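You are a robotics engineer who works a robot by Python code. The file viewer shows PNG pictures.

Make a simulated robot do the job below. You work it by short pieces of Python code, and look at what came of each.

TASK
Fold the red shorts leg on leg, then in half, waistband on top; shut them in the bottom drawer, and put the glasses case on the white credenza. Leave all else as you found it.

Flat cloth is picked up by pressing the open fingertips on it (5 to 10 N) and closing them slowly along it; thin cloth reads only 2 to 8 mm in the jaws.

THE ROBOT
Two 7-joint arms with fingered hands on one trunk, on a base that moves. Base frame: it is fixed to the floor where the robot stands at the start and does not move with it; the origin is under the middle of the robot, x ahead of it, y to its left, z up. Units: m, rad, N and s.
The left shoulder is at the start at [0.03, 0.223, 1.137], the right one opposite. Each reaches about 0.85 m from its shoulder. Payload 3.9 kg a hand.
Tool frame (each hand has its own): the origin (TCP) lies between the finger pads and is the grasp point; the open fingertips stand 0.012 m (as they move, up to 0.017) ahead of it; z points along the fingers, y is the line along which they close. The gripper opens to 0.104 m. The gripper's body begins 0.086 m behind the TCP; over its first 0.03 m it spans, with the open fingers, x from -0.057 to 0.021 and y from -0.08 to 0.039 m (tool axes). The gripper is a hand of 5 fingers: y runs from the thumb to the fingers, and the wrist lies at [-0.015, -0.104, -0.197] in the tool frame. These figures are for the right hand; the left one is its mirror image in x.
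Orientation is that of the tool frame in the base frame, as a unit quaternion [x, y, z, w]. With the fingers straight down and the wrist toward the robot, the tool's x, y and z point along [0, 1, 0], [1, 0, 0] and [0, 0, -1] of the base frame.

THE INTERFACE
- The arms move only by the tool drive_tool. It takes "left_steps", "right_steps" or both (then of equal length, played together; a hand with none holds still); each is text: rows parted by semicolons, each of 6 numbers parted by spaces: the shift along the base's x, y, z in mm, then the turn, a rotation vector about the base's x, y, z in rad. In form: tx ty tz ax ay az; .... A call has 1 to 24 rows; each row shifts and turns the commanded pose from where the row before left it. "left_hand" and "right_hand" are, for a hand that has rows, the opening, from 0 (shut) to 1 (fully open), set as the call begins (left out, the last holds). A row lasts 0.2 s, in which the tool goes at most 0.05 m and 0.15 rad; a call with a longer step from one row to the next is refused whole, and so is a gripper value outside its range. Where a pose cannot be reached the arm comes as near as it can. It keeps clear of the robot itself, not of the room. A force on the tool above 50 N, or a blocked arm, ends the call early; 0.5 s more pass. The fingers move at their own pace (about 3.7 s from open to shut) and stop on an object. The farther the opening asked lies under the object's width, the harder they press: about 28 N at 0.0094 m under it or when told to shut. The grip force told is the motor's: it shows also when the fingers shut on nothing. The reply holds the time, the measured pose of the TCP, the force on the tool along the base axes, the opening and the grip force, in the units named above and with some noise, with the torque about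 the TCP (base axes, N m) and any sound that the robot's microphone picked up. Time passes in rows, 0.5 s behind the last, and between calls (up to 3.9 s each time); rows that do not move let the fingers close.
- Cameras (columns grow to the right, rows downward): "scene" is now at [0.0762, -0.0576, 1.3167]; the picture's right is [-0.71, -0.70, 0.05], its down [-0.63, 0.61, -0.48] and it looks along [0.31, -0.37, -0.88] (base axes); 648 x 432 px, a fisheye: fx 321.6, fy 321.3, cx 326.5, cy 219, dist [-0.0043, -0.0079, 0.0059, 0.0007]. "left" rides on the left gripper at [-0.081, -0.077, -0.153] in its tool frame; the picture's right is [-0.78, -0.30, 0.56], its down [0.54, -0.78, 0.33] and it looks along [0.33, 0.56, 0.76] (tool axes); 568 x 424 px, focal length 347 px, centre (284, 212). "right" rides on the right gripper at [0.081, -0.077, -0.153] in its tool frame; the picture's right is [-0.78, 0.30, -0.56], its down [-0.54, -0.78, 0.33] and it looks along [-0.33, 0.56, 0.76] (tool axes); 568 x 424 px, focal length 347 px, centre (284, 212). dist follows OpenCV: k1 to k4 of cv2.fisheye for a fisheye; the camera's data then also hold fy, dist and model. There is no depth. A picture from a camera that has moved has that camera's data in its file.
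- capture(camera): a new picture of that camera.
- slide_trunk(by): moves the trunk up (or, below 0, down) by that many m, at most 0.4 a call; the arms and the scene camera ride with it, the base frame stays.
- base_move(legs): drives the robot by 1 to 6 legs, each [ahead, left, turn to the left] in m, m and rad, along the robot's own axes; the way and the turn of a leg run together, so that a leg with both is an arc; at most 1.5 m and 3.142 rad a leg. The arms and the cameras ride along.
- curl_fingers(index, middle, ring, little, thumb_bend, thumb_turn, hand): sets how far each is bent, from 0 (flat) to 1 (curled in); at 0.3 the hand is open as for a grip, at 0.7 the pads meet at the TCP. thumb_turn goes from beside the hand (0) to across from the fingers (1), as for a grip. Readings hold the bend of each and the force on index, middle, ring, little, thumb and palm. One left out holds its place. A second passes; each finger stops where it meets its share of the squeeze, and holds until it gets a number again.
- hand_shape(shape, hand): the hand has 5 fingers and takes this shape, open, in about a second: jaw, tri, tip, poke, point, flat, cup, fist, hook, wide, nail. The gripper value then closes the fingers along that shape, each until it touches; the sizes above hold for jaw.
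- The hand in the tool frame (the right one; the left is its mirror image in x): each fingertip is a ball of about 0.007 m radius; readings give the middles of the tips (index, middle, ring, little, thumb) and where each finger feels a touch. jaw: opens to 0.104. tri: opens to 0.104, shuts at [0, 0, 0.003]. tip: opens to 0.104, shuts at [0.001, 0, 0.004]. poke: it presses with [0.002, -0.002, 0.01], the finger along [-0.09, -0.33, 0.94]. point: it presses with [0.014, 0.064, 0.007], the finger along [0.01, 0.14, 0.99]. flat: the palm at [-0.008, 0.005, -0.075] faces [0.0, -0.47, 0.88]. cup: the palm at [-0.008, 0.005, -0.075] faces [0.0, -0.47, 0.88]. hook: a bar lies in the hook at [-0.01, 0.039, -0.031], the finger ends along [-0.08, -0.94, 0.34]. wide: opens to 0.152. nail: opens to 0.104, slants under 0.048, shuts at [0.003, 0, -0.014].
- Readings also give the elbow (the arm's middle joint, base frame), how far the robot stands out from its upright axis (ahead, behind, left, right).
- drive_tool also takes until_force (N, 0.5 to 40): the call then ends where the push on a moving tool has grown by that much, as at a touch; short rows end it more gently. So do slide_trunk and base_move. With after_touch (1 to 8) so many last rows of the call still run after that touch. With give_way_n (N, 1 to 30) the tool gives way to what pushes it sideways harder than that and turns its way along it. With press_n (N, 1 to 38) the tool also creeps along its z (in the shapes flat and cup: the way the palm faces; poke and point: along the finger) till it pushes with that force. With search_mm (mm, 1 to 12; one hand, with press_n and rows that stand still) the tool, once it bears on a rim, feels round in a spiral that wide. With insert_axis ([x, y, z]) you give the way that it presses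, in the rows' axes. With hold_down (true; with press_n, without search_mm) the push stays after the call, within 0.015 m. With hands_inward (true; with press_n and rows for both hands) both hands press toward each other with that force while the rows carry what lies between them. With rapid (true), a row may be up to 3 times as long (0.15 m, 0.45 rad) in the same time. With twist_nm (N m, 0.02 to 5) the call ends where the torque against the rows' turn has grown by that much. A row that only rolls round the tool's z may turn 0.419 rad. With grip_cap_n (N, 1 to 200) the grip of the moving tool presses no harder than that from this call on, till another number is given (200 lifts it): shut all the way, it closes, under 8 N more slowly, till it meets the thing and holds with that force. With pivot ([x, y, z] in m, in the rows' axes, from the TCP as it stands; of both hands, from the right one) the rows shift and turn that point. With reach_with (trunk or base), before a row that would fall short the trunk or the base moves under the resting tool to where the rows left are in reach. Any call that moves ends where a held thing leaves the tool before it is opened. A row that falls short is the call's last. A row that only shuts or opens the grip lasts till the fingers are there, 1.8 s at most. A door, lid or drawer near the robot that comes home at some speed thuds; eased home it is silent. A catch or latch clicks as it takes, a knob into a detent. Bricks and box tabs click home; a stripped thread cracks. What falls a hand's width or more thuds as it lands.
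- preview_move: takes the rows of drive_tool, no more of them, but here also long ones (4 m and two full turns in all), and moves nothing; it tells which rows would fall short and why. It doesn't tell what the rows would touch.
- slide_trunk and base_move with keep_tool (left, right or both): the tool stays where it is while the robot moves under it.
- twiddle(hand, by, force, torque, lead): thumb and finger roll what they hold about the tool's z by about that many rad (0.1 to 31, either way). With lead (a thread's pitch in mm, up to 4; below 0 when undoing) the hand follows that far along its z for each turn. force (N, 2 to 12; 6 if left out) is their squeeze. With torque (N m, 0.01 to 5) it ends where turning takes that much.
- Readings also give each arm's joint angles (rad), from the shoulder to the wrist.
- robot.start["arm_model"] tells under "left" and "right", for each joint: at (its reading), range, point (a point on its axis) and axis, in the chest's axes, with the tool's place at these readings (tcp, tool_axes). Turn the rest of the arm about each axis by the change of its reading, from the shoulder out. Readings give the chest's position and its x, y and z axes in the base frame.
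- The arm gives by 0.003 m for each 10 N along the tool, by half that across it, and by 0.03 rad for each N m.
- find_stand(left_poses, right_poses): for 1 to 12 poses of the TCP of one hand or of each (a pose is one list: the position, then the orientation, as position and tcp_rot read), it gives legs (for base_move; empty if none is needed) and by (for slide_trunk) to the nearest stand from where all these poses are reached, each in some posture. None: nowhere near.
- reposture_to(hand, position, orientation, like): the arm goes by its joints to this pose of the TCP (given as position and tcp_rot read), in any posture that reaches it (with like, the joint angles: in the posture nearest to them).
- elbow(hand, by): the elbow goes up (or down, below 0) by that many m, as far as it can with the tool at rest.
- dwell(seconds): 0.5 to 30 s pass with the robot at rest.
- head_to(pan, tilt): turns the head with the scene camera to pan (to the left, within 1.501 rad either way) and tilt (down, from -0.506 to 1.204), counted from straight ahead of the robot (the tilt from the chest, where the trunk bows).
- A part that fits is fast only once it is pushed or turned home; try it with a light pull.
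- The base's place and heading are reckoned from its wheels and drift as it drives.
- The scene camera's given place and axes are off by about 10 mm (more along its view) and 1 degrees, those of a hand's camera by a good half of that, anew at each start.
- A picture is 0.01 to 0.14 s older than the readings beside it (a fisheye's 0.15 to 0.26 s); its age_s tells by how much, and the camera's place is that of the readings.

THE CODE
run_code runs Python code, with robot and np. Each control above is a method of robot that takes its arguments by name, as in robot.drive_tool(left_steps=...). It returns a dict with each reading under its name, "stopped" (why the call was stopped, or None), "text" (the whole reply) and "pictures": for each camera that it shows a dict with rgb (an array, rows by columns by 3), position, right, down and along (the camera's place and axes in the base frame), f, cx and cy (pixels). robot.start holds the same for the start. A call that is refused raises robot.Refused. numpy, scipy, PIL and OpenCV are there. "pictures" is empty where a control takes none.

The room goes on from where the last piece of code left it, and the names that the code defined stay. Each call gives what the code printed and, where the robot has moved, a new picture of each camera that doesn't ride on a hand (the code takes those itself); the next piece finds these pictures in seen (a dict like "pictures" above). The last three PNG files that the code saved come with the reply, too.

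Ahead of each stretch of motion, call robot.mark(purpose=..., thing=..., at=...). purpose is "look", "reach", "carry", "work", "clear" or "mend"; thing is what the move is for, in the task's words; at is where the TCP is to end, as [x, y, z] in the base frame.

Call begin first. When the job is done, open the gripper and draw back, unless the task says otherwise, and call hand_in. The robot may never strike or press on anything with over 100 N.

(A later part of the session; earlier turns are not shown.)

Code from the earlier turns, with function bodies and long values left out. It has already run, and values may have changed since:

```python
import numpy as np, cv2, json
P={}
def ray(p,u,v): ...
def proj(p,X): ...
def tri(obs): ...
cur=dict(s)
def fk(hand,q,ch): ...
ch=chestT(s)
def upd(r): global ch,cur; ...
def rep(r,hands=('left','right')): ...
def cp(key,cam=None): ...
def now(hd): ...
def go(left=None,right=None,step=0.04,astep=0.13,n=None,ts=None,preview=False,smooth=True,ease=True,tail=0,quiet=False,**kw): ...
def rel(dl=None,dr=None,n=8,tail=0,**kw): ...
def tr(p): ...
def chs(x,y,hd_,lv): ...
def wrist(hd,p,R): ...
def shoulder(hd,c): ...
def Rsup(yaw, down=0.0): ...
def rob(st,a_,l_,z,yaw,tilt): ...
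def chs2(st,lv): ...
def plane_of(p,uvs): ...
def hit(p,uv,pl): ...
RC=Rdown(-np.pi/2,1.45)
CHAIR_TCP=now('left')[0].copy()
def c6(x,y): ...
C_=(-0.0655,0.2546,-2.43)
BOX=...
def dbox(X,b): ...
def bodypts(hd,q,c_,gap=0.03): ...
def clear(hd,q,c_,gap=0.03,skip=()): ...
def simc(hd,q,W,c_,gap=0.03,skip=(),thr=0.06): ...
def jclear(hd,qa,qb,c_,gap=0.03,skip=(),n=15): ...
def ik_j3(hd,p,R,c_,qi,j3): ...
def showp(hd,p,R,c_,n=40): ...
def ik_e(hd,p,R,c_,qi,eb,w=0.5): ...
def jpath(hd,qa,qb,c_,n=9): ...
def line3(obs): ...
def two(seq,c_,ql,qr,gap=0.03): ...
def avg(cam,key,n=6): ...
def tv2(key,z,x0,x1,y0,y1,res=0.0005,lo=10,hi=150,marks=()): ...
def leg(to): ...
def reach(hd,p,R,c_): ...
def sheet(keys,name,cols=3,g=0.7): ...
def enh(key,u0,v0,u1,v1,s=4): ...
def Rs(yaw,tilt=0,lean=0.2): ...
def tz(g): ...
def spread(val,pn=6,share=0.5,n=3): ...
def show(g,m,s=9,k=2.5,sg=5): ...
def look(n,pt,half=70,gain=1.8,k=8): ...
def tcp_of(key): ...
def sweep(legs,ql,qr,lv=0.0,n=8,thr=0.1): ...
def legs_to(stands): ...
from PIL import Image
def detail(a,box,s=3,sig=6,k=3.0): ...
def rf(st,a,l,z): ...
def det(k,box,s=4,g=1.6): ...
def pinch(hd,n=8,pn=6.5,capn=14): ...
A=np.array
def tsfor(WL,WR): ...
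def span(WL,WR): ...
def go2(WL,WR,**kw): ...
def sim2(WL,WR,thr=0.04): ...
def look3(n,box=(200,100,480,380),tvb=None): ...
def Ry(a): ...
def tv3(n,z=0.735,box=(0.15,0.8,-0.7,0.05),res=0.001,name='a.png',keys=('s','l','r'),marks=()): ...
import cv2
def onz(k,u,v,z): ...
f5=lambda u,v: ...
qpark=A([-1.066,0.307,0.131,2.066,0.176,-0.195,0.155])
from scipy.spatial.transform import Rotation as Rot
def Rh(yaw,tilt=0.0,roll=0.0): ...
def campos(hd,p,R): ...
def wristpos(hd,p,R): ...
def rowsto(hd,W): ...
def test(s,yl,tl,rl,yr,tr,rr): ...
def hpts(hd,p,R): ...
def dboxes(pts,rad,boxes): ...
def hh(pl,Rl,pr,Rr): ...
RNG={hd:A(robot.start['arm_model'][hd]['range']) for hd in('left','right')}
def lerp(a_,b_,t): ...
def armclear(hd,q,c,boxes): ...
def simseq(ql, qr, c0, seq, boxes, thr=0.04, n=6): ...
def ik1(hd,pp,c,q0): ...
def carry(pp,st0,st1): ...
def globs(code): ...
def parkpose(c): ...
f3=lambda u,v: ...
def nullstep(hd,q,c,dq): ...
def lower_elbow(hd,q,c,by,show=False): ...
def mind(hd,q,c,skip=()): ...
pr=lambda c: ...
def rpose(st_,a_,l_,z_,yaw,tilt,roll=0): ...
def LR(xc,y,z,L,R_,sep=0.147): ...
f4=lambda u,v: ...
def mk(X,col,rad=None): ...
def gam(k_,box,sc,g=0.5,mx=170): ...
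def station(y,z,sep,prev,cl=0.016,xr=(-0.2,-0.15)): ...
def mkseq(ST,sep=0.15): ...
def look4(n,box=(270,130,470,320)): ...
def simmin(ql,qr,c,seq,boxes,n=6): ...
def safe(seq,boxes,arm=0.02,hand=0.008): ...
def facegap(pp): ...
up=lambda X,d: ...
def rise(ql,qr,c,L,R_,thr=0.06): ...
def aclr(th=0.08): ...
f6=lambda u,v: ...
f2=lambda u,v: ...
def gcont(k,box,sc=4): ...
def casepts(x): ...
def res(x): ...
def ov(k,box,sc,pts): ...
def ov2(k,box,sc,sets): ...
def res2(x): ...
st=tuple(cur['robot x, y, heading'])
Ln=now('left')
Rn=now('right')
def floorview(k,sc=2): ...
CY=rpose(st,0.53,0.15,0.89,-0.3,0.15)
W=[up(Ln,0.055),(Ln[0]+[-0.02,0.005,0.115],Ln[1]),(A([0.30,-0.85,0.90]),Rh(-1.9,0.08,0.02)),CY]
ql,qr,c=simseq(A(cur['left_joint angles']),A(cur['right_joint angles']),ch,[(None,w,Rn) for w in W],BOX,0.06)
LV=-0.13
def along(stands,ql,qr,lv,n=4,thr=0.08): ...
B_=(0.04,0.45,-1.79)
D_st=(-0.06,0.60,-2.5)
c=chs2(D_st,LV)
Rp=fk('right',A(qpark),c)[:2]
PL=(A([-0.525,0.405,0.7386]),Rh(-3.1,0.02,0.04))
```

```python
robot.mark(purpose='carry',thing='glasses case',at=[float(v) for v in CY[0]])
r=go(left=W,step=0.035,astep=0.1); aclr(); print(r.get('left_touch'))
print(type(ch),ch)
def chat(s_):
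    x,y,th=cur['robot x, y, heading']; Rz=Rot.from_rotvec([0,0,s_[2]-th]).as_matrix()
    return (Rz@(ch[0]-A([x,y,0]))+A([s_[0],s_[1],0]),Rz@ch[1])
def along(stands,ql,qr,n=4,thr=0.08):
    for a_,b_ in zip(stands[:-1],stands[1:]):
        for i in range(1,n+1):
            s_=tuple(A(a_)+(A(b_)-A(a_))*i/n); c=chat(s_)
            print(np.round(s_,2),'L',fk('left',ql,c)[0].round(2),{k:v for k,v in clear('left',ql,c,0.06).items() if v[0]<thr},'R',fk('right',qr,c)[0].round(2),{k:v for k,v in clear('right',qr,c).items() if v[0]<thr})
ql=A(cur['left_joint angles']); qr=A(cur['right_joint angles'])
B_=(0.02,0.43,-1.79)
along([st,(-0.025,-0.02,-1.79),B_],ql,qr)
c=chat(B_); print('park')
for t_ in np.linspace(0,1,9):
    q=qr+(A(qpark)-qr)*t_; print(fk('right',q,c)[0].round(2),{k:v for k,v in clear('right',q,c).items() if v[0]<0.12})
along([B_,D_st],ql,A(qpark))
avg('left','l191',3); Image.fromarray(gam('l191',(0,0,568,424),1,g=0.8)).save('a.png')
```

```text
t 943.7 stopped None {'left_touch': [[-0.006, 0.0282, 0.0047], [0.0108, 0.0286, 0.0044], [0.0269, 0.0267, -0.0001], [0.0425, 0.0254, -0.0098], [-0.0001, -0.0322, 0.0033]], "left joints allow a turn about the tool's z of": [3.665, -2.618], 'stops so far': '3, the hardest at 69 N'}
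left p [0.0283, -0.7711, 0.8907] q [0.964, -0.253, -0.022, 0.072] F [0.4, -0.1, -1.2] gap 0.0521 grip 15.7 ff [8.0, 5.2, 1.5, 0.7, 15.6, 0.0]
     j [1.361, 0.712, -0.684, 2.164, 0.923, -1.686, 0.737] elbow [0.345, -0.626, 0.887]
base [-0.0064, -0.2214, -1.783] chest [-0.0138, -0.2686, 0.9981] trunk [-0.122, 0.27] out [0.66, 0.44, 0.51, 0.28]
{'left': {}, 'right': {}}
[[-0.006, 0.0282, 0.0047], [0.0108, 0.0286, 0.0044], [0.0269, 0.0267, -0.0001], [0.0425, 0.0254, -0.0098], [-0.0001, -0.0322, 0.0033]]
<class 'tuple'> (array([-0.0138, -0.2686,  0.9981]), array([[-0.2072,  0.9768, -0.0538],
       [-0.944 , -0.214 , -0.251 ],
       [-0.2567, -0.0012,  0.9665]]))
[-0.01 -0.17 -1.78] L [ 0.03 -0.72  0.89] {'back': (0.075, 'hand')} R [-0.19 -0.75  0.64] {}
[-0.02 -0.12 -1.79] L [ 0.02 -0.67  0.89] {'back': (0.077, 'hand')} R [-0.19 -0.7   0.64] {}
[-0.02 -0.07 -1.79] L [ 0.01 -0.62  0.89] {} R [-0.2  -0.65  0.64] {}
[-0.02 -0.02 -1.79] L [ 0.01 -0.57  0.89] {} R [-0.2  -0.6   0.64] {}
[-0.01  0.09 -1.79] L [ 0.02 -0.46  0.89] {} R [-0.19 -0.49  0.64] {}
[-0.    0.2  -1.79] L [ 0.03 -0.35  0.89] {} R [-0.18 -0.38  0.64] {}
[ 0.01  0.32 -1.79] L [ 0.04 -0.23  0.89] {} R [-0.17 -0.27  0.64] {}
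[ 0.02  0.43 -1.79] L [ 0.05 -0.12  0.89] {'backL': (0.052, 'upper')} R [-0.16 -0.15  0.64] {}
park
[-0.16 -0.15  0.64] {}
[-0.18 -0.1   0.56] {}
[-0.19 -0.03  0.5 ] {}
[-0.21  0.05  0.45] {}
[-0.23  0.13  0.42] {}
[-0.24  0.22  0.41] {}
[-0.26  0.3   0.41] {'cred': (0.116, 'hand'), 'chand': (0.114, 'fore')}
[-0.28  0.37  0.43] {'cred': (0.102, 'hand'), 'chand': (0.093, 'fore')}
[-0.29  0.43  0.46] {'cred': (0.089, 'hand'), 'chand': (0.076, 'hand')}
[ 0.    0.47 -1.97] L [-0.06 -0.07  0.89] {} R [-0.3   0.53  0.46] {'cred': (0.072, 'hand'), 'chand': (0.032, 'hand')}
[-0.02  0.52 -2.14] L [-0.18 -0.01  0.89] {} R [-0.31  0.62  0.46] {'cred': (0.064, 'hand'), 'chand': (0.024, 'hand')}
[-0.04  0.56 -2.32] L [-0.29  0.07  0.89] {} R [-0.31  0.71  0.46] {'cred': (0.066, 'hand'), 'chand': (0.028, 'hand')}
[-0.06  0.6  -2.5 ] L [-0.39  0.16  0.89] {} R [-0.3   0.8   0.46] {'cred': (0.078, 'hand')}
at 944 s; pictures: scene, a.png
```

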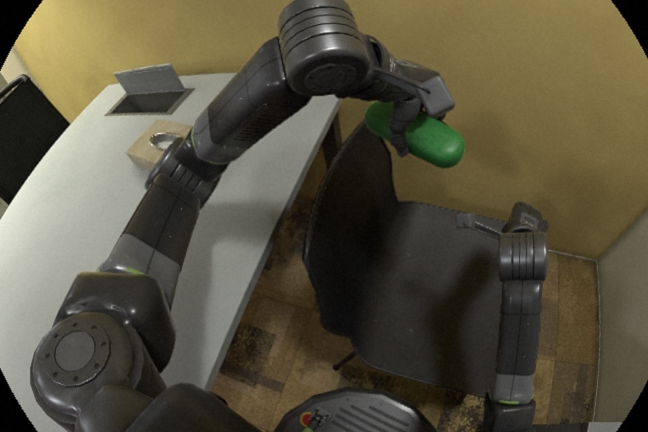

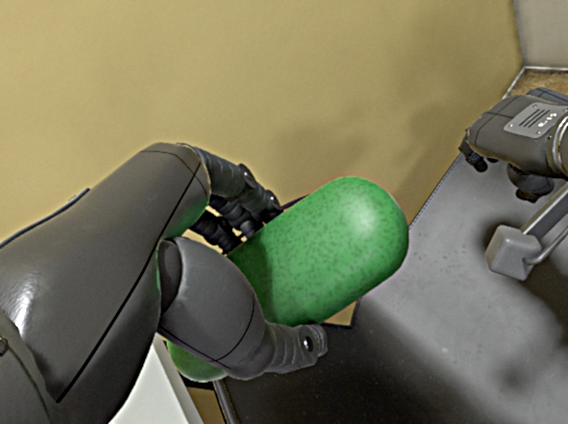

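```python
avg('scene','s191',10)
robot.mark(purpose='carry',thing='glasses case',at=[0.05,-0.12,0.89])
r=upd(robot.base_move(legs=legs_to([(-0.025,-0.02,-1.79),B_]))); rep(r); aclr()
if not r['stopped']:
    qr=A(cur['right_joint angles']); mn=min(v[0] for t_ in np.linspace(0,1,9) for v in clear('right',qr+(A(qpark)-qr)*t_,ch).values()); print('park clearance',mn)
    if mn>0.05:
        pp_,RR_=fk('right',A(qpark),ch)[:2]
        robot.mark(purpose='clear',thing='white credenza',at=[float(v) for v in pp_])
        r=upd(robot.reposture_to(hand='right',position=[float(v) for v in pp_],orientation=[float(v) for v in Rot.from_matrix(RR_).as_quat()],like=[float(v) for v in qpark])); rep(r); aclr()
        upd(robot.head_to(pan=-0.35,tilt=0.65))
```

```text
t 948.0 stopped None {'left_touch': [[-0.0064, 0.028, 0.0052], [0.0097, 0.0283, 0.0039], [0.0271, 0.0272, 0.0001], [0.0422, 0.0257, -0.01], [0.0006, -0.0326, 0.0026]], 'stops so far': '3, the hardest at 69 N'}
left p [0.0576, -0.1283, 0.8907] q [0.964, -0.254, -0.019, 0.071] F [0.1, 0.1, -1.3] gap 0.0521 grip 15.9 ff [7.9, 5.4, 1.5, 1.4, 16.4, 0.1]
     j [1.367, 0.709, -0.688, 2.161, 0.923, -1.693, 0.733] elbow [0.373, 0.016, 0.888]
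right p [-0.1552, -0.1625, 0.6436] q [0.979, -0.162, -0.021, 0.125] F [0.8, 0.5, -0.2] gap 0.04 grip 0.0 ff [0.1, 0.0, 0.0, 0.0, 0.0, 0.0]
     j [0.585, -0.138, -0.421, 1.696, -0.436, -1.264, 0.518] elbow [-0.185, 0.257, 0.688]
base [0.0219, 0.4201, -1.786] chest [0.0161, 0.3743, 0.9981] trunk [-0.122, 0.269] out [0.66, 0.44, 0.5, 0.28]
{'left': {'backL': 0.055}, 'right': {}}
park clearance 0.079
t 952.3 stopped None {'left_touch': [[-0.0061, 0.0286, 0.0049], [0.0099, 0.028, 0.0046], [0.0273, 0.0275, 0.0003], [0.0425, 0.0249, -0.0097], [0.0012, -0.032, 0.0034]], 'stops so far': '3, the hardest at 69 N'}
left p [0.0571, -0.1275, 0.8912] q [0.964, -0.254, -0.018, 0.071] F [0.2, 0.2, -1.4] gap 0.0521 grip 16.0 ff [7.9, 5.4, 1.5, 1.3, 16.4, 0.0]
     j [1.36, 0.71, -0.691, 2.155, 0.92, -1.686, 0.73] elbow [0.373, 0.017, 0.889]
right p [-0.286, 0.4173, 0.4565] q [0.993, -0.108, 0.004, -0.04] F [0.7, 0.5, 0.0] gap 0.04 grip 0.0 ff [0.0, 0.0, 0.1, 0.0, 0.1, 0.0]
     j [-1.065, 0.304, 0.126, 2.072, 0.138, -0.204, 0.192] elbow [-0.245, 0.699, 0.893]
base [0.0219, 0.4202, -1.786] chest [0.0157, 0.3775, 0.9997] trunk [-0.122, 0.269] out [0.59, 0.44, 0.5, 0.38]
{'left': {'backL': 0.054}, 'right': {}}
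at 954 s; pictures: scene
```

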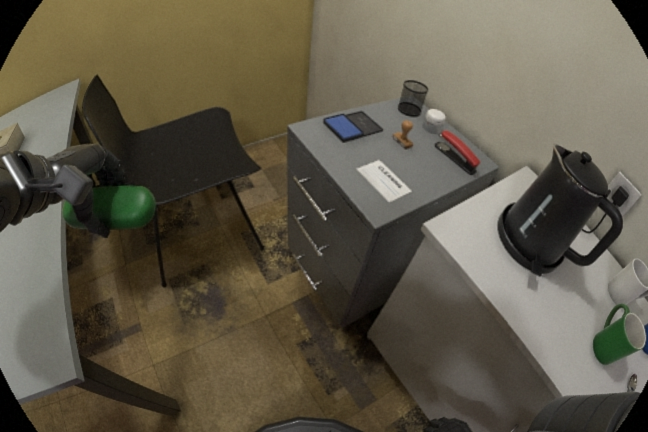

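```python
avg('scene','s192',10)
print(tri([(cp('c'),347/2,452/2),(cp('s161'),1022/2,748/2)]),tri([(cp('c'),360/2,398/2),(cp('s161'),1080/2,775/2)]))
def onx(k,u,v,x):
    o,d=ray(cp(k),u,v); return (o+d*(x-o[0])/d[0]).round(3)
print(onx('c',392/2,512/2,-0.42),onx('c',403/2,458/2,-0.42))
ims=[tv2(k,0.72,-0.9,-0.38,0.0,0.7,res=0.001,lo=0,hi=200,marks=[(-0.525,0.33),(-0.525,0.48)]) for k in('s161','s192')]
Image.fromarray(np.hstack(ims)).save('a.png')
ql=A(cur['left_joint angles']); qr=A(cur['right_joint angles']); st=tuple(cur['robot x, y, heading'])
D_st=(-0.055,0.60,-2.45)
along([st,(0.01,0.54,-2.1),D_st,C_],ql,qr); print(C_)
```

```text
(array([-0.4452,  0.5334,  0.6357]), [0.0122, 0.0122]) (array([-0.4486,  0.6359,  0.6268]), [0.0122, 0.0122])
[-0.42   0.512  0.501] [-0.42   0.618  0.49 ]
[ 0.02  0.45 -1.86] L [ 0.01 -0.1   0.89] {'backL': (0.064, 'upper')} R [-0.29  0.47  0.46] {'chand': (0.06, 'hand')}
[ 0.02  0.48 -1.94] L [-0.03 -0.07  0.89] {} R [-0.29  0.52  0.46] {'chand': (0.05, 'hand')}
[ 0.01  0.51 -2.02] L [-0.08 -0.03  0.89] {} R [-0.29  0.58  0.46] {'chand': (0.051, 'hand')}
[ 0.01  0.54 -2.1 ] L [-0.12  0.01  0.89] {} R [-0.28  0.63  0.46] {'chand': (0.053, 'hand')}
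[-0.01  0.56 -2.19] L [-0.19  0.04  0.89] {} R [-0.29  0.67  0.46] {'chand': (0.045, 'hand')}
[-0.02  0.57 -2.28] L [-0.25  0.07  0.89] {} R [-0.29  0.71  0.46] {'cred': (0.079, 'hand'), 'chand': (0.04, 'hand')}
[-0.04  0.58 -2.36] L [-0.31  0.1   0.89] {} R [-0.3   0.75  0.46] {'cred': (0.076, 'hand'), 'chand': (0.058, 'hand')}
[-0.06  0.6  -2.45] L [-0.36  0.15  0.89] {} R [-0.3   0.79  0.46] {'cred': (0.076, 'hand')}
[-0.06  0.51 -2.45] L [-0.36  0.06  0.89] {} R [-0.3   0.7   0.46] {'cred': (0.072, 'hand'), 'chand': (0.032, 'hand')}
[-0.06  0.43 -2.44] L [-0.36 -0.03  0.89] {} R [-0.31  0.61  0.46] {'cred': (0.069, 'hand'), 'chand': (0.029, 'hand')}
[-0.06  0.34 -2.44] L [-0.36 -0.12  0.89] {} R [-0.31  0.52  0.46] {'cred': (0.065, 'hand'), 'chand': (0.025, 'hand')}
[-0.07  0.25 -2.43] L [-0.36 -0.21  0.89] {} R [-0.31  0.44  0.46] {'cred': (0.062, 'hand'), 'chand': (0.048, 'hand')}
(-0.0655, 0.2546, -2.43)
at 954 s; pictures: a.png
```

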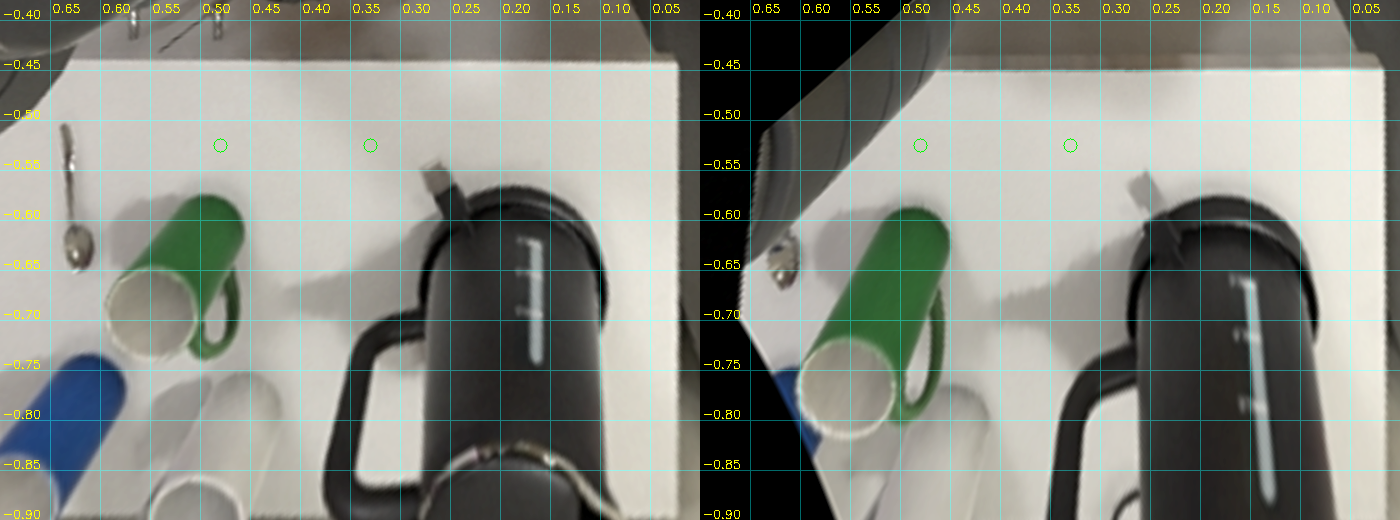

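```python
robot.mark(purpose='carry',thing='glasses case',at=[-0.36,0.15,0.89])
r=upd(robot.base_move(legs=legs_to([(0.01,0.54,-2.1),D_st]))); rep(r); aclr()
avg('scene','s193',10); avg('left','l193',4)
Image.fromarray(tv2('s193',0.72,-0.9,-0.38,0.0,0.7,res=0.001,lo=0,hi=200,marks=[(-0.525,0.315),(-0.525,0.465)])).save('a.png')
Rn=now('right')
PL=(A([-0.525,0.395,0.7386]),Rh(-3.1,0.02,0.04))
WP=[(A([-0.44,0.29,0.87]),Rh(-2.95,0.09,0.02)),(A([-0.515,0.385,0.81]),Rh(-3.09,0.03,0.04)),up(PL,0.018)]
BX=dict(BOX); BX['kettle']=((-0.77,0.08,0.72),(-0.575,0.28,0.98)); BX['ksw']=((-0.6,0.235,0.72),(-0.535,0.28,0.77)); BX['khandle']=((-0.73,0.26,0.75),(-0.66,0.34,0.95)); BX['mugs']=((-0.85,0.445,0.72),(-0.582,0.72,0.83))
simseq(A(cur['left_joint angles']),A(cur['right_joint angles']),ch,[(None,w,Rn) for w in WP+[PL]],BX,0.08); go(left=WP,preview=True);
```

```text
t 956.5 stopped None {'left_touch': [[-0.0065, 0.0277, 0.0057], [0.0102, 0.0284, 0.004], [0.026, 0.0266, 0.0013], [0.0416, 0.0258, -0.0104], [0.0002, -0.0319, 0.003]], 'stops so far': '3, the hardest at 69 N'}
left p [-0.3601, 0.1428, 0.8909] q [0.83, -0.553, -0.041, 0.061] F [0.4, -0.1, -1.4] gap 0.0518 grip 16.1 ff [8.3, 5.3, 1.3, 0.8, 16.0, 0.0]
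     j [1.358, 0.71, -0.691, 2.154, 0.92, -1.686, 0.73] elbow [-0.023, 0.063, 0.888]
right p [-0.2958, 0.7837, 0.4565] q [0.906, -0.421, 0.016, -0.037] F [1.3, 0.0, 0.2] gap 0.04 grip 0.1 ff [0.0, 0.0, 0.0, 0.1, 0.0, 0.0]
     j [-1.063, 0.309, 0.122, 2.07, 0.138, -0.204, 0.188] elbow [-0.092, 0.9821, 0.893]
base [-0.0523, 0.5937, -2.449] chest [-0.0822, 0.5665, 0.9998] trunk [-0.123, 0.268] out [0.59, 0.44, 0.5, 0.38]
{'left': {}, 'right': {}}
   l [-0.44  0.29  0.87] [ 1.46  0.29 -0.95  2.05  0.79 -1.76  0.83] mrg 0.25 err 0.000 elb [-0.15  0.12  0.89]
   r [-0.296  0.784  0.456] [-1.06  0.32  0.12  2.06  0.14 -0.2   0.19] mrg 0.09 err 0.000 elb [-0.09  0.98  0.89]
      hh 0.523 {}
   l [-0.515  0.385  0.81 ] [ 1.44  0.   -1.14  1.74  0.68 -1.61  0.77] mrg 0.40 err 0.000 elb [-0.22  0.19  0.88]
   r [-0.296  0.784  0.456] [-1.06  0.32  0.12  2.06  0.14 -0.2   0.19] mrg 0.09 err 0.000 elb [-0.09  0.98  0.89]
      hh 0.448 {'lh:kettle': 0.061, 'lh:ksw': 0.076, 'lh:mugs': 0.066}
   l [-0.525  0.395  0.757] [ 1.37 -0.01 -1.22  1.68  0.61 -1.5   0.77] mrg 0.40 err 0.000 elb [-0.21  0.2   0.85]
   r [-0.296  0.784  0.456] [-1.06  0.32  0.12  2.06  0.14 -0.2   0.19] mrg 0.09 err 0.000 elb [-0.09  0.98  0.89]
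      hh 0.416 {'lh:cred': 0.027, 'lh:kettle': 0.065, 'lh:mugs': 0.041, 'lh:ksw': 0.064}
   l [-0.525  0.395  0.739] [ 1.34  0.   -1.24  1.67  0.58 -1.47  0.77] mrg 0.40 err 0.000 elb [-0.21  0.2   0.84]
   r [-0.296  0.784  0.456] [-1.06  0.32  0.12  2.06  0.14 -0.2   0.19] mrg 0.09 err 0.000 elb [-0.09  0.98  0.89]
      hh 0.407 {'lh:cred': 0.009, 'lh:kettle': 0.068, 'lh:mugs': 0.041, 'lh:ksw': 0.064}
13 rows: ['every row is in reach']
at 956 s; pictures: scene, a.png
```

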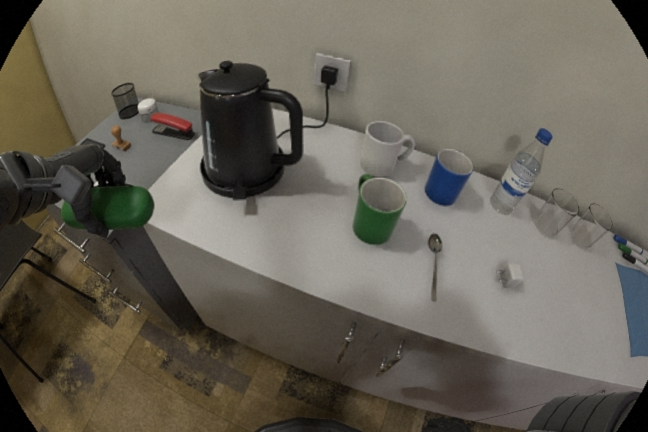

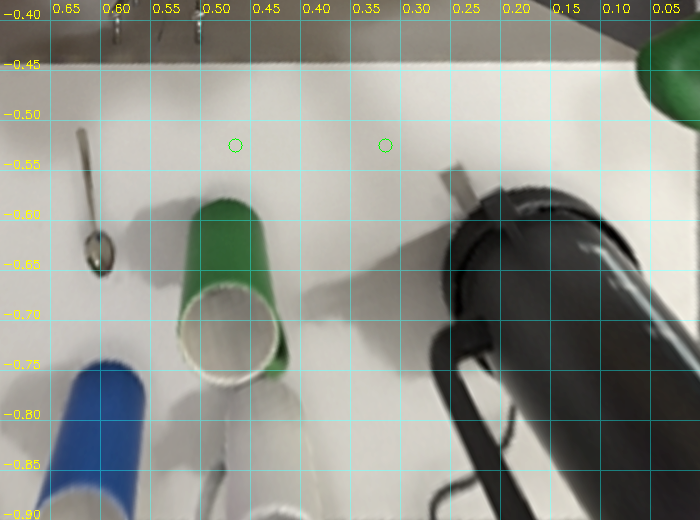

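```python
PL=(A([-0.525,0.385,0.7386]),Rh(-3.1,0.02,0.04))
WP=[(A([-0.44,0.285,0.87]),Rh(-2.95,0.09,0.02)),(A([-0.515,0.375,0.815]),Rh(-3.09,0.03,0.04)),up(PL,0.024)]
robot.mark(purpose='carry',thing='glasses case',at=[-0.525,0.385,0.739])
r=go(left=WP,step=0.03,astep=0.1)
if not r['stopped']:
    r=rel(dl=[0,0,-36],n=12,until_force=2.5)
avg('scene','s194',6); avg('left','l194',4)
Image.fromarray(np.hstack([gam('l194',(0,0,568,424),1,g=0.8),cv2.resize(gam('s194',(160,100,420,294),3,g=0.8),(568,424))])).save('a.png'); print(r.get('left_touch'))
```

```text
t 961.1 stopped None {'left_touch': [[-0.0054, 0.0279, 0.0048], [0.0112, 0.0277, 0.0041], [0.0269, 0.0271, 0.0013], [0.0417, 0.0243, -0.0097], [-0.0005, -0.0316, 0.0031]], "left joints allow a turn about the tool's z of": [2.094, -1.571], 'stops so far': '3, the hardest at 69 N'}
left p [-0.5265, 0.3845, 0.7621] q [0.722, -0.691, 0.008, 0.022] F [0.3, -0.2, -1.2] gap 0.0521 grip 15.7 ff [8.4, 5.5, 1.1, 0.9, 16.0, 0.0]
     j [1.452, 0.051, -1.279, 1.696, 0.689, -1.45, 0.826] elbow [-0.209, 0.176, 0.876]
base [-0.0525, 0.5938, -2.449] chest [-0.0844, 0.5684, 0.9999] trunk [-0.123, 0.268] out [0.57, 0.44, 0.28, 0.39]
t 962.9 stopped stopped in row 7 (left hand): the force on the tool changed by as much as was asked; the commanded pose now lies on the row's line, as far along as the tool got {'left_touch': [[-0.0062, 0.0282, 0.0038], [0.0102, 0.0277, 0.0042], [0.028, 0.0275, 0.0012], [0.0421, 0.0261, -0.0102], [-0.0004, -0.0318, 0.0017]], "left joints allow a turn about the tool's z of": [2.094, -1.571], 'stops so far': '3, the hardest at 69 N', 'stopped in row 7 (left hand)': "the force on the tool changed by as much as was asked; the commanded pose now lies on the row's line, as far along as the tool got"}
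left p [-0.5268, 0.3843, 0.7483] q [0.722, -0.691, 0.008, 0.022] F [0.2, -0.1, -0.5] gap 0.0521 grip 16.2 ff [8.7, 5.0, 1.2, 0.9, 15.7, 0.0]
     j [1.428, 0.056, -1.295, 1.689, 0.667, -1.429, 0.826] elbow [-0.206, 0.177, 0.869]
base [-0.0525, 0.5938, -2.449] chest [-0.0844, 0.5684, 0.9999] trunk [-0.123, 0.268] out [0.57, 0.44, 0.28, 0.39]
[[-0.0062, 0.0282, 0.0038], [0.0102, 0.0277, 0.0042], [0.028, 0.0275, 0.0012], [0.0421, 0.0261, -0.0102], [-0.0004, -0.0318, 0.0017]]
at 963 s; pictures: scene, a.png
```

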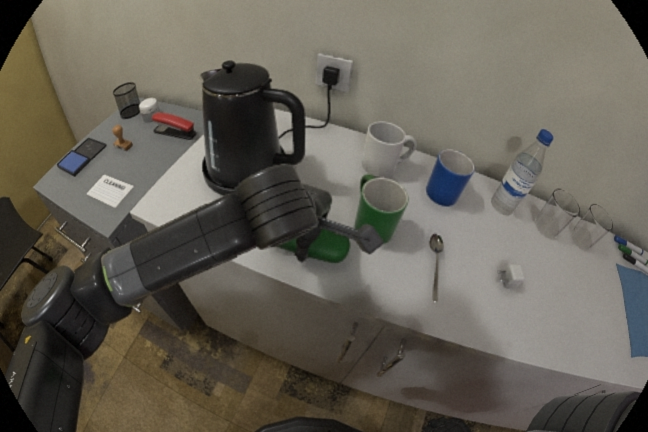

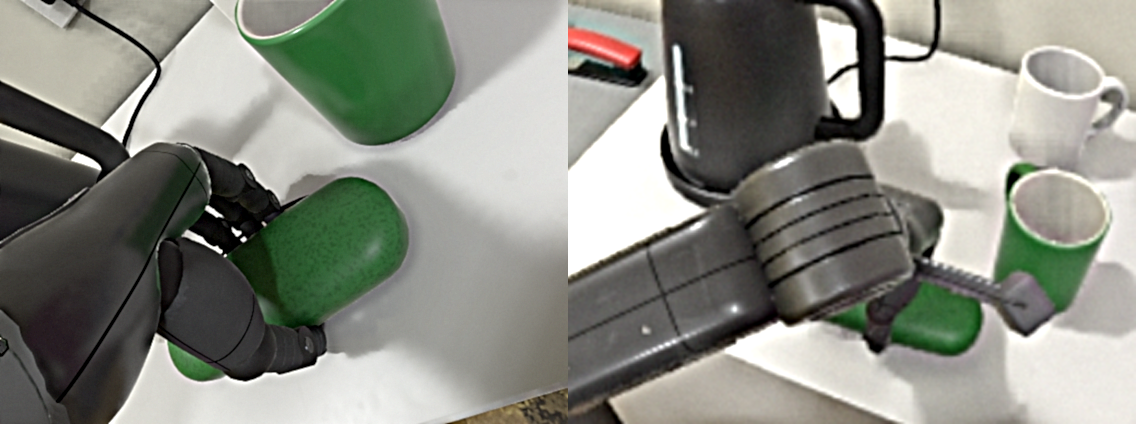

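```python
Ln=now('left'); Rn=now('right')
WO=[up(Ln,0.06),(Ln[0]+[0.05,-0.04,0.10],Rh(-3.0,0.1,0.03)),(A([-0.33,0.16,0.84]),Rh(-2.6,0.3,0.0))]
simseq(A(cur['left_joint angles']),A(cur['right_joint angles']),ch,[(None,w,Rn) for w in WO],BX,0.06)
robot.mark(purpose='clear',thing='glasses case',at=[-0.33,0.16,0.84])
r=upd(robot.drive_tool(left_steps='0 0 0 0 0 0; 0 0 0 0 0 0',left_hand=0.78)); rep(r,['left'])
if r['left_finger_gap']>0.072 and max(r['left_finger forces'])<0.6:
    r=go(left=WO,step=0.03,astep=0.1); aclr()
    avg('scene','s195',10); Image.fromarray(gam('s195',(150,40,480,320),4,g=0.8)).save('a.png')
```

```text
l [-0.527  0.384  0.808] [ 1.53  0.02 -1.22  1.69  0.76 -1.52  0.81] mrg 0.42 err 0.000 elb [-0.22  0.18  0.9 ]
   r [-0.297  0.784  0.456] [-1.06  0.32  0.12  2.06  0.14 -0.2   0.19] mrg 0.09 err 0.000 elb [-0.09  0.98  0.89]
      hh 0.426 {'lh:cred': 0.029, 'lh:kettle': 0.056, 'lh:mugs': 0.051, 'lh:ksw': 0.053}
   l [-0.477  0.344  0.848] [ 1.54  0.19 -1.14  1.95  0.76 -1.64  0.93] mrg 0.36 err 0.000 elb [-0.18  0.14  0.91]
   r [-0.297  0.784  0.456] [-1.06  0.32  0.12  2.06  0.14 -0.2   0.19] mrg 0.09 err 0.000 elb [-0.09  0.98  0.89]
      hh 0.457 {'lh:kettle': 0.056}
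   l [-0.33  0.16  0.84] [ 1.3   0.9  -0.95  2.43  0.62 -1.55  1.1 ] mrg 0.09 err 0.000 elb [0.04 0.06 0.89]
   r [-0.297  0.784  0.456] [-1.06  0.32  0.12  2.06  0.14 -0.2   0.19] mrg 0.09 err 0.000 elb [-0.09  0.98  0.89]
      hh 0.489 {}
t 964.5 stopped None {'left_mean force': [0.26, -0.15, -0.19], 'right_mean force': [1.29, -0.05, -0.29], "left joints allow a turn about the tool's z of": [2.094, -1.571], 'stops so far': '3, the hardest at 69 N'}
left p [-0.5267, 0.3842, 0.7484] q [0.722, -0.691, 0.008, 0.022] F [0.5, -0.3, -0.2] gap 0.0809 grip 0.2 ff [0.1, 0.0, 0.0, 0.0, 0.0, 0.0]
     j [1.428, 0.056, -1.295, 1.689, 0.667, -1.429, 0.826] elbow [-0.206, 0.177, 0.869]
base [-0.0525, 0.5938, -2.449] chest [-0.0843, 0.5684, 0.9999] trunk [-0.123, 0.268] out [0.57, 0.44, 0.28, 0.39]
t 969.2 stopped None {"left joints allow a turn about the tool's z of": [4.189, -0.524], 'stops so far': '3, the hardest at 69 N'}
left p [-0.3301, 0.1609, 0.84] q [0.859, -0.49, -0.071, 0.13] F [0.2, 0.1, -0.4] gap 0.0809 grip 0.0 ff [0.1, 0.1, 0.0, 0.1, 0.0, 0.0]
     j [1.29, 0.901, -0.937, 2.426, 0.621, -1.55, 1.084] elbow [0.038, 0.059, 0.89]
base [-0.0525, 0.5938, -2.449] chest [-0.0829, 0.5676, 1.0001] trunk [-0.123, 0.268] out [0.56, 0.44, 0.54, 0.38]
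{'left': {}, 'right': {}}
at 969 s; pictures: scene, a.png
```

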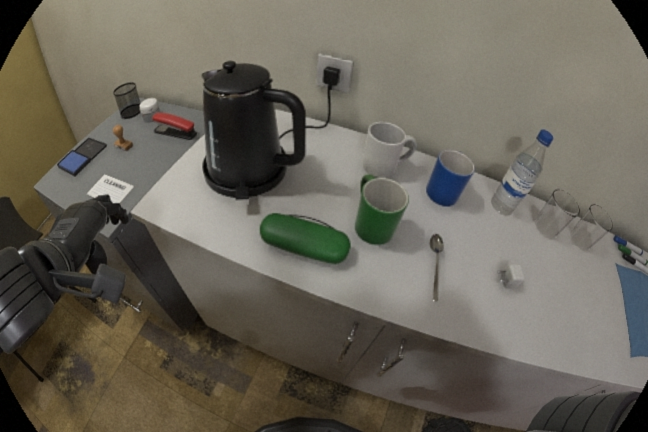

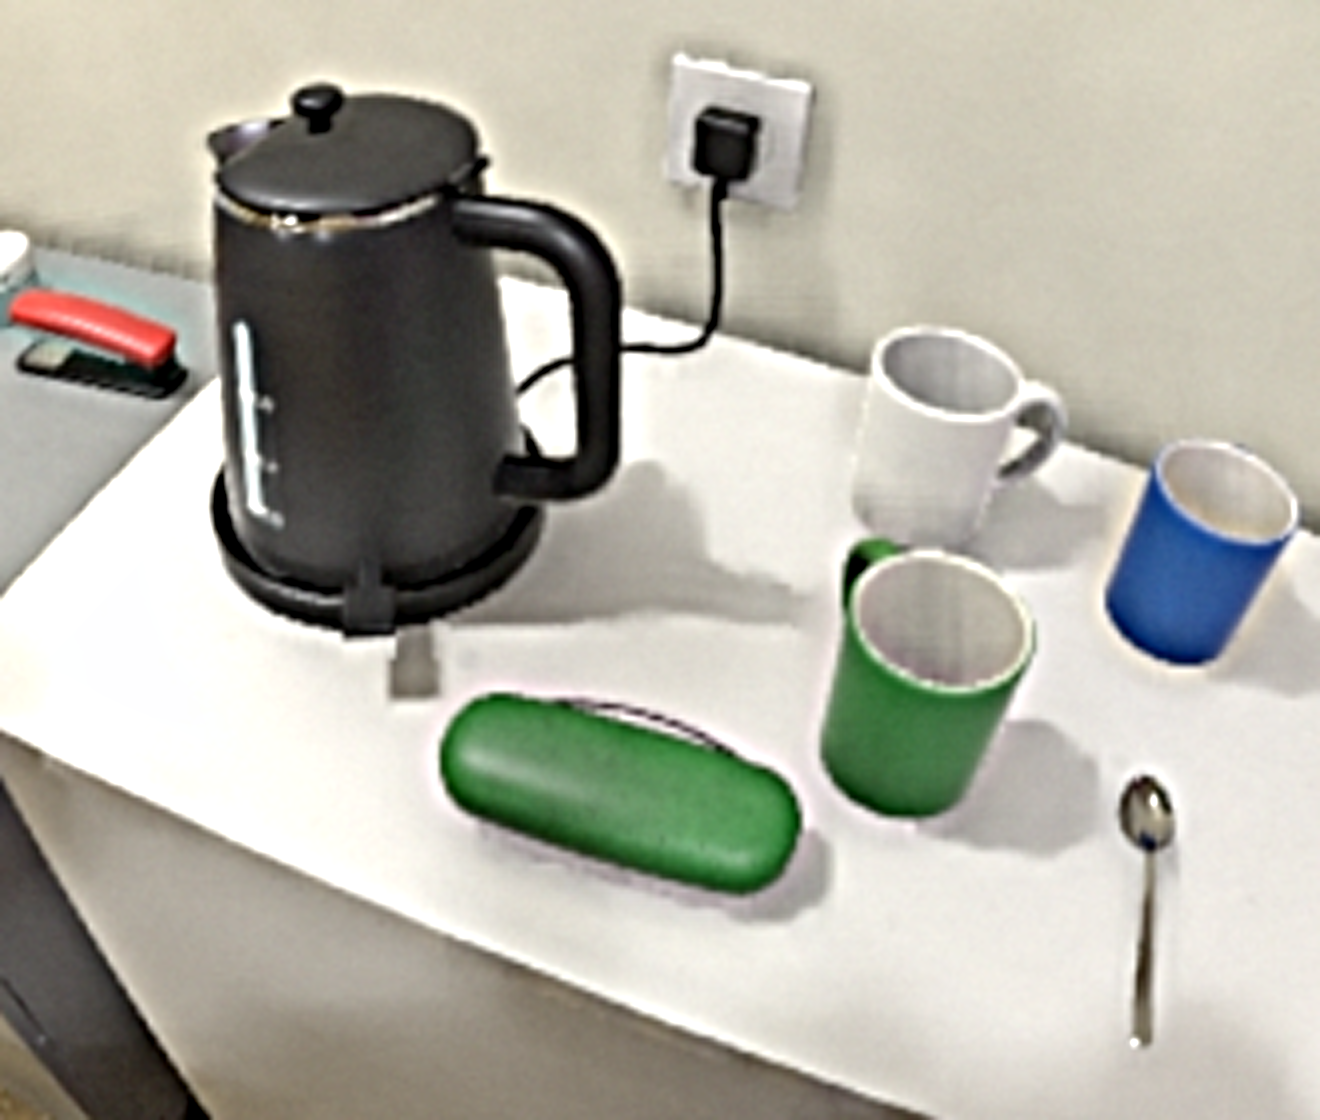

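```python
st=tuple(cur['robot x, y, heading']); ql0=A(cur['left_joint angles']); qr0=A(cur['right_joint angles'])
qW=A([0.133,0.463,-0.021,1.442,-1.944,-1.302,2.424]); print(RNG['left'].round(2).tolist(), RNG['right'].round(2).tolist())
cC=chat(C_); cD=chs2(C_,-0.25)
print('check',fk('left',qW,cD)[0].round(3),fk('left',qW,cD)[2][3].round(2))
WD=(A([-0.063,-0.45,0.464]),RC)
q=qW.copy()
for t_ in np.linspace(0,1,7)[1:]:
    ci=lerp(cD,cC,t_); q=ik1('left',up(WD,0.123*t_),ci,q); print(q.round(2),fk('left',q,ci)[2][3].round(2),{k:v for k,v in clear('left',q,ci).items() if v[0]<0.08})
qT=q.copy()
print('joint path at D')
for t_ in np.linspace(0,1,11):
    q=ql0+(qT-ql0)*t_; f=fk('left',q,ch); print(f[0].round(2),f[2][3].round(2),{k:v for k,v in clear('left',q,ch,0.08).items() if v[0]<0.1})
print('drive'); along([st,C_],qT,qr0)
print('right in descent')
q=qr0.copy(); Rc=fk('right',q,cC)[:2]
for t_ in np.linspace(0,1,5)[1:]:
    ci=lerp(cC,cD,t_); q=ik1('right',up(Rc,-0.123*t_),ci,q); f=fk('right',q,ci); print(q.round(2),f[0].round(2),f[2][3].round(2),{k:v for k,v in clear('right',q,ci).items() if v[0]<0.1})
print('swinging with chest',fk('right',qr0,cD)[0].round(2),{k:v for k,v in clear('right',qr0,cD).items() if v[0]<0.1})
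```

```text
[[-1.15, 2.97], [-0.4, 2.57], [-2.57, 2.57], [0.03, 2.51], [-2.86, 2.86], [-2.01, 2.01], [-3.0, 3.0]] [[-1.15, 2.97], [-0.4, 2.57], [-2.57, 2.57], [0.03, 2.51], [-2.86, 2.86], [-2.01, 2.01], [-3.0, 3.0]]
check [ 0.092 -0.323  0.365] [0.22 0.01 0.62]
[ 0.52  0.45 -0.04  1.4  -1.96 -1.3   2.43] [ 0.13 -0.06  0.57] {'seat': (0.072, 'hand')}
[ 0.45  0.44 -0.05  1.35 -1.97 -1.3   2.44] [ 0.13 -0.06  0.59] {'seat': (0.073, 'hand')}
[ 0.37  0.44 -0.07  1.3  -1.97 -1.3   2.45] [ 0.13 -0.06  0.62] {'seat': (0.076, 'hand')}
[ 0.29  0.43 -0.09  1.24 -1.98 -1.31  2.46] [ 0.12 -0.06  0.64] {'table': (0.071, 'upper')}
[ 0.22  0.42 -0.11  1.17 -1.99 -1.31  2.48] [ 0.12 -0.06  0.66] {'table': (0.066, 'upper')}
[ 0.16  0.41 -0.13  1.09 -2.   -1.32  2.5 ] [ 0.11 -0.06  0.69] {'table': (0.067, 'upper')}
joint path at D
[-0.33  0.16  0.84] [0.04 0.06 0.89] {}
[-0.36  0.09  0.85] [0.04 0.07 0.86] {}
[-0.37  0.02  0.85] [0.04 0.08 0.84] {}
[-0.35 -0.04  0.84] [0.04 0.1  0.81] {'items': (0.093, 'hand')}
[-0.32 -0.1   0.81] [0.04 0.11 0.78] {'items': (0.087, 'hand')}
[-0.27 -0.14  0.79] [0.05 0.14 0.76] {}
[-0.22 -0.16  0.76] [0.06 0.16 0.74] {}
[-0.18 -0.17  0.72] [0.07 0.19 0.72] {}
[-0.13 -0.16  0.69] [0.09 0.21 0.71] {}
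[-0.1  -0.14  0.64] [0.1  0.24 0.7 ] {}
[-0.06 -0.11  0.59] [0.12 0.28 0.69] {}
drive
[-0.06  0.51 -2.44] L [-0.06 -0.2   0.59] {} R [-0.3   0.7   0.46] {'cred': (0.074, 'hand'), 'chand': (0.034, 'hand')}
[-0.06  0.42 -2.44] L [-0.06 -0.28  0.59] {} R [-0.3   0.61  0.46] {'cred': (0.07, 'hand'), 'chand': (0.03, 'hand')}
[-0.06  0.34 -2.43] L [-0.06 -0.37  0.59] {'table': (0.065, 'upper')} R [-0.31  0.52  0.46] {'cred': (0.066, 'hand'), 'chand': (0.026, 'hand')}
[-0.07  0.25 -2.43] L [-0.06 -0.45  0.59] {'table': (0.067, 'upper')} R [-0.31  0.44  0.46] {'cred': (0.062, 'hand'), 'chand': (0.046, 'hand')}
right in descent
[-0.95  0.3   0.13  2.08  0.13 -0.15  0.19] [-0.31  0.44  0.43] [-0.12  0.63  0.87] {'cred': (0.062, 'hand'), 'chand': (0.046, 'hand')}
[-0.82  0.29  0.14  2.09  0.13 -0.09  0.18] [-0.31  0.44  0.4 ] [-0.13  0.62  0.85] {'cred': (0.062, 'hand'), 'chand': (0.046, 'hand')}
[-0.7   0.28  0.15  2.09  0.12 -0.04  0.18] [-0.31  0.44  0.36] [-0.14  0.61  0.83] {'cred': (0.062, 'hand'), 'chand': (0.046, 'hand')}
[-0.56  0.26  0.16  2.09  0.12  0.02  0.18] [-0.31  0.44  0.33] [-0.14  0.59  0.81] {'cred': (0.062, 'hand'), 'chand': (0.046, 'hand')}
swinging with chest [-0.1   0.63  0.45] {'cred': (0.099, 'upper')}
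at 969 s; pictures: none, as the robot has not moved
```

```python
for lv in(-0.18,-0.2,-0.22): print(lv,fk('left',qW,chs2(C_,lv))[0].round(3))
for lv in(-0.2,-0.23,-0.25):
    c=chs2(C_,lv); q=qW.copy(); print('level',lv)
    for y_ in(-0.45,-0.52,-0.594,-0.5,-0.376,-0.29):
        T=(A([-0.065,y_,0.455]),RC); q=ik1('left',T,c,q); f=fk('left',q,c)
        print('  ',y_,q.round(2),'err %.3f'%np.linalg.norm(f[0]-T[0]),f[2][3].round(2),{k:v for k,v in clear('left',q,c).items() if v[0]<0.06 and k not in('seat',)})
print(CHAIR_TCP, RC.round(3))
Image.fromarray(gam('chair_before',(0,0,648,432),2,g=0.7)).save('a.png'); Image.fromarray(gam('s33',(0,0,648,432),2,g=0.7)).save('b.png')
for k in('chair_before','s33'): print(k,np.round(P[k]['position'],3),np.round(P[k]['along'],3))
```

```text
-0.18 [-0.034 -0.432  0.614]
-0.2 [-0.021 -0.421  0.564]
-0.22 [ 0.02  -0.385  0.474]
level -0.2
   -0.45 [ 0.62  0.32 -0.18  0.56 -2.1  -1.52  2.81] err 0.000 [ 0.03 -0.09  0.63] {}
   -0.52 [ 0.88  0.42 -0.74  0.25 -1.6  -1.52  2.92] err 0.008 [-0.01 -0.15  0.65] {}
   -0.594 [ 0.97  0.48 -0.76  0.21 -1.57 -1.32  2.92] err 0.028 [-0.01 -0.18  0.67] {}
   -0.5 [ 0.85  0.41 -0.77  0.26 -1.57 -1.58  2.92] err 0.004 [-0.01 -0.14  0.65] {}
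   -0.376 [ 0.52  0.48 -0.76  0.85 -1.58 -1.8   2.6 ] err 0.000 [ 0.08 -0.1   0.64] {}
   -0.29 [ 0.38  0.43 -0.77  1.02 -1.68 -1.93  2.48] err 0.000 [ 0.11 -0.06  0.63] {}
level -0.23
   -0.45 [ 0.59  0.41 -0.1   1.15 -2.02 -1.37  2.55] err 0.000 [ 0.1  -0.07  0.57] {}
   -0.52 [ 0.78  0.46 -0.11  0.9  -2.02 -1.32  2.67] err 0.000 [ 0.07 -0.12  0.58] {}
   -0.594 [ 1.12  0.49 -0.21  0.38 -2.08 -1.34  2.92] err 0.000 [-0.   -0.19  0.6 ] {}
   -0.5 [ 0.72  0.45 -0.11  0.99 -2.01 -1.34  2.63] err 0.000 [ 0.08 -0.1   0.58] {}
   -0.376 [ 0.44  0.34 -0.13  1.32 -2.06 -1.45  2.47] err 0.000 [ 0.12 -0.02  0.58] {}
   -0.29 [ 0.3   0.25 -0.19  1.43 -2.14 -1.56  2.42] err 0.000 [0.14 0.03 0.59] {}
level -0.25
   -0.45 [ 0.63  0.44 -0.04  1.4  -1.97 -1.32  2.44] err 0.000 [ 0.13 -0.06  0.55] {}
   -0.52 [ 0.79  0.51 -0.04  1.2  -1.95 -1.25  2.53] err 0.000 [ 0.1  -0.11  0.54] {}
   -0.594 [ 1.03  0.57 -0.08  0.89 -1.98 -1.2   2.68] err 0.000 [ 0.06 -0.17  0.55] {}
   -0.5 [ 0.74  0.49 -0.03  1.27 -1.95 -1.26  2.5 ] err 0.000 [ 0.11 -0.1   0.54] {}
   -0.376 [ 0.49  0.36 -0.07  1.55 -2.04 -1.4   2.38] err 0.000 [ 0.14 -0.01  0.55] {}
   -0.29 [ 0.35  0.27 -0.15  1.64 -2.14 -1.51  2.34] err 0.000 [0.15 0.04 0.56] {}
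[-0.0611 -0.5941  0.4553] [[ 1.     0.     0.   ]
 [ 0.    -0.121 -0.993]
 [ 0.     0.993 -0.121]]
chair_before [-0.243  0.031  0.972] [ 0.29  -0.275 -0.917]
s33 [-0.243  0.031  0.972] [ 0.29  -0.275 -0.917]
at 969 s; pictures: a.png, b.png
```

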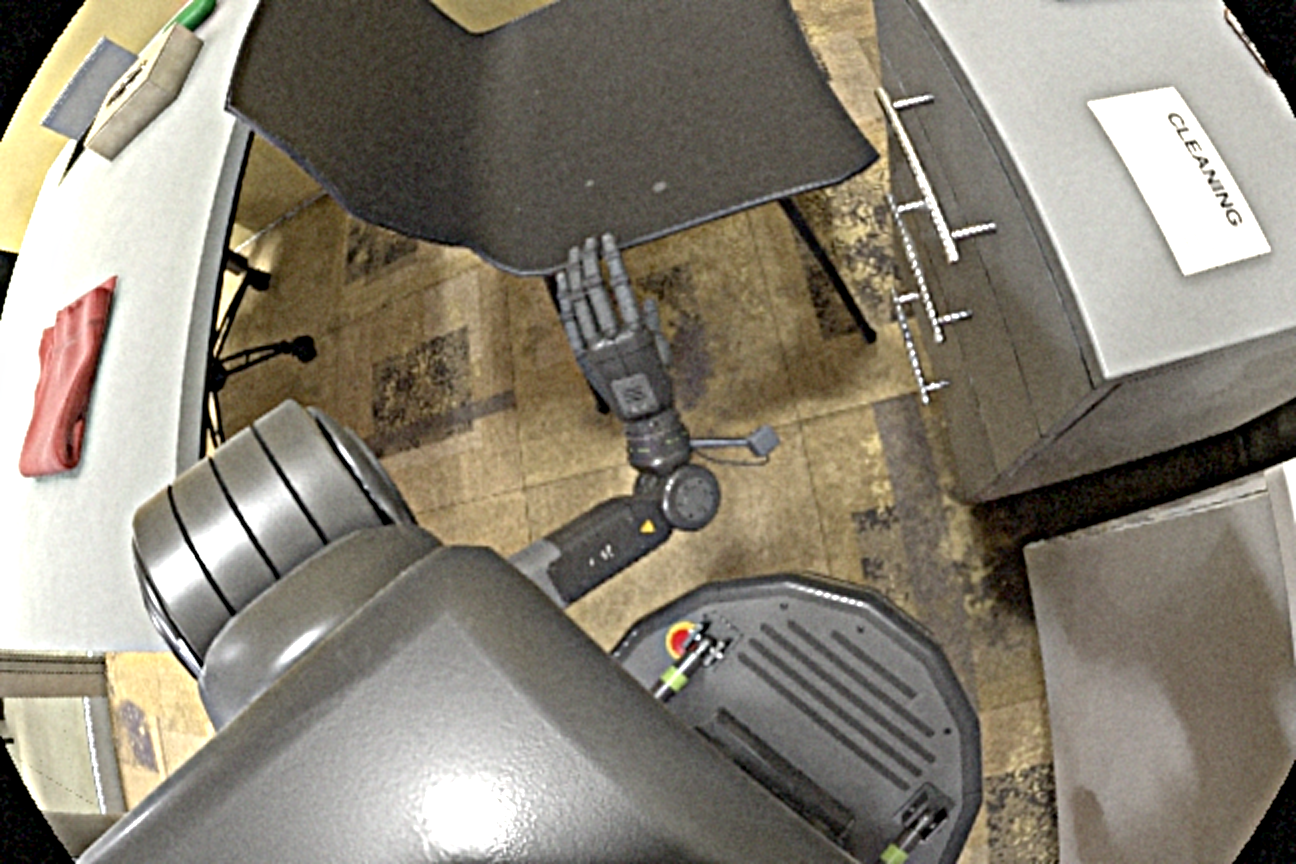

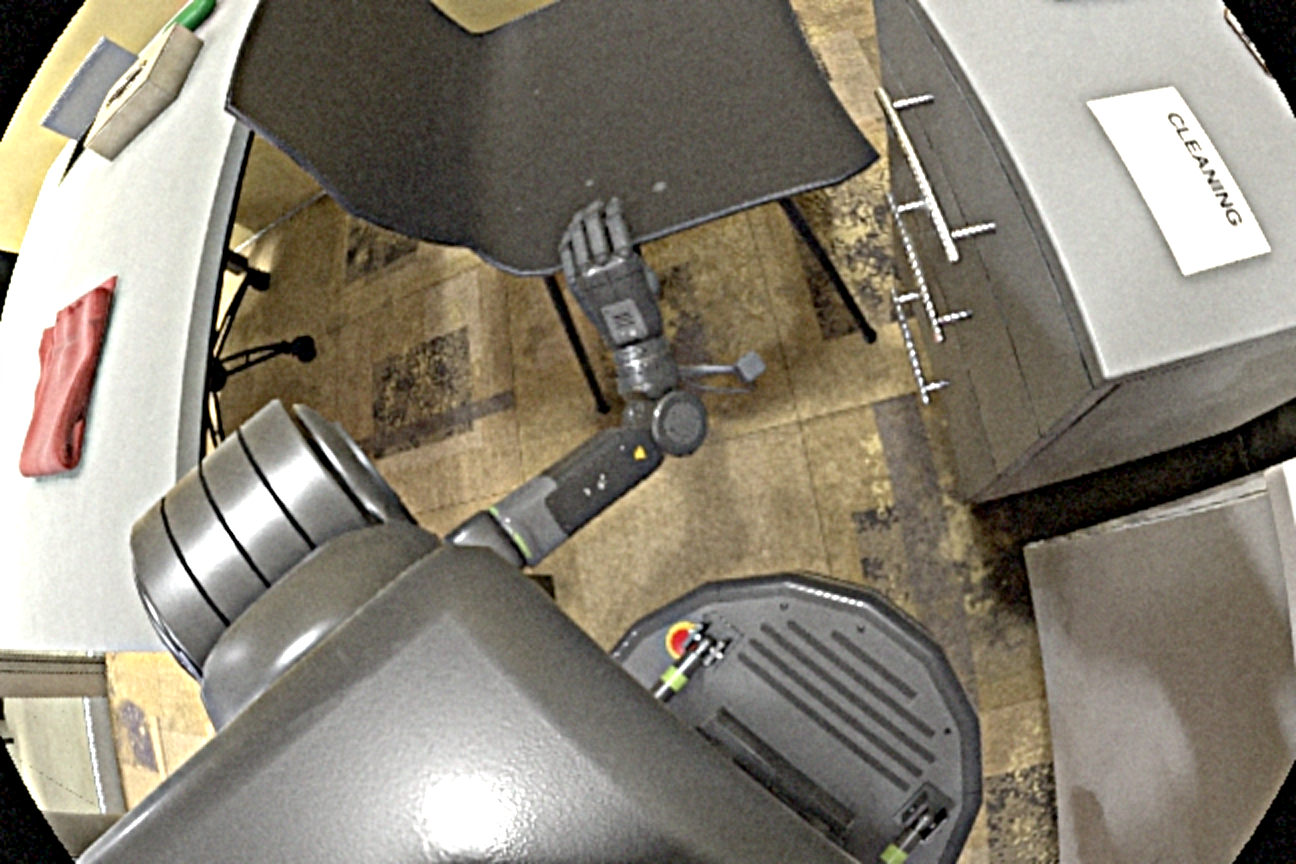

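```python
pp_,RR_=fk('left',qT,ch)[:2]; print(pp_.round(3))
robot.mark(purpose='reach',thing='chair (moved aside for the drawer)',at=[-0.063,-0.45,0.464])
r=upd(robot.reposture_to(hand='left',position=[float(v) for v in pp_],orientation=[float(v) for v in Rot.from_matrix(RR_).as_quat()],like=[float(v) for v in qT])); rep(r); aclr()
ok=(not r['stopped']) and np.abs(A(cur['left_joint angles'])-qT).max()<0.25
print(ok)
if ok:
    upd(robot.head_to(pan=0.85,tilt=0.65))
    r=upd(robot.base_move(legs=legs_to([C_]))); rep(r); m=aclr()
    print({k:v for k,v in clear('right',A(cur['right_joint angles']),ch).items() if v[0]<0.1})
```

```text
[-0.063 -0.111  0.587]
Traceback (most recent call last):
  File "code419", line 3, in <module>
    r=upd(robot.reposture_to(hand='left',position=[float(v) for v in pp_],orientation=[float(v) for v in Rot.from_matrix(RR_).as_quat()],like=[float(v) for v in qT])); rep(r); aclr()
          ~~~~~~~~~~~~~~~~~~^^^^^^^^^^^^^^^^^^^^^^^^^^^^^^^^^^^^^^^^^^^^^^^^^^^^^^^^^^^^^^^^^^^^^^^^^^^^^^^^^^^^^^^^^^^^^^^^^^^^^^^^^^^^^^^^^^^^^^^^^^^^^^^^^^^^^^^^^
Refused: it found no way there; nothing moved
at 969 s; pictures: scene
```

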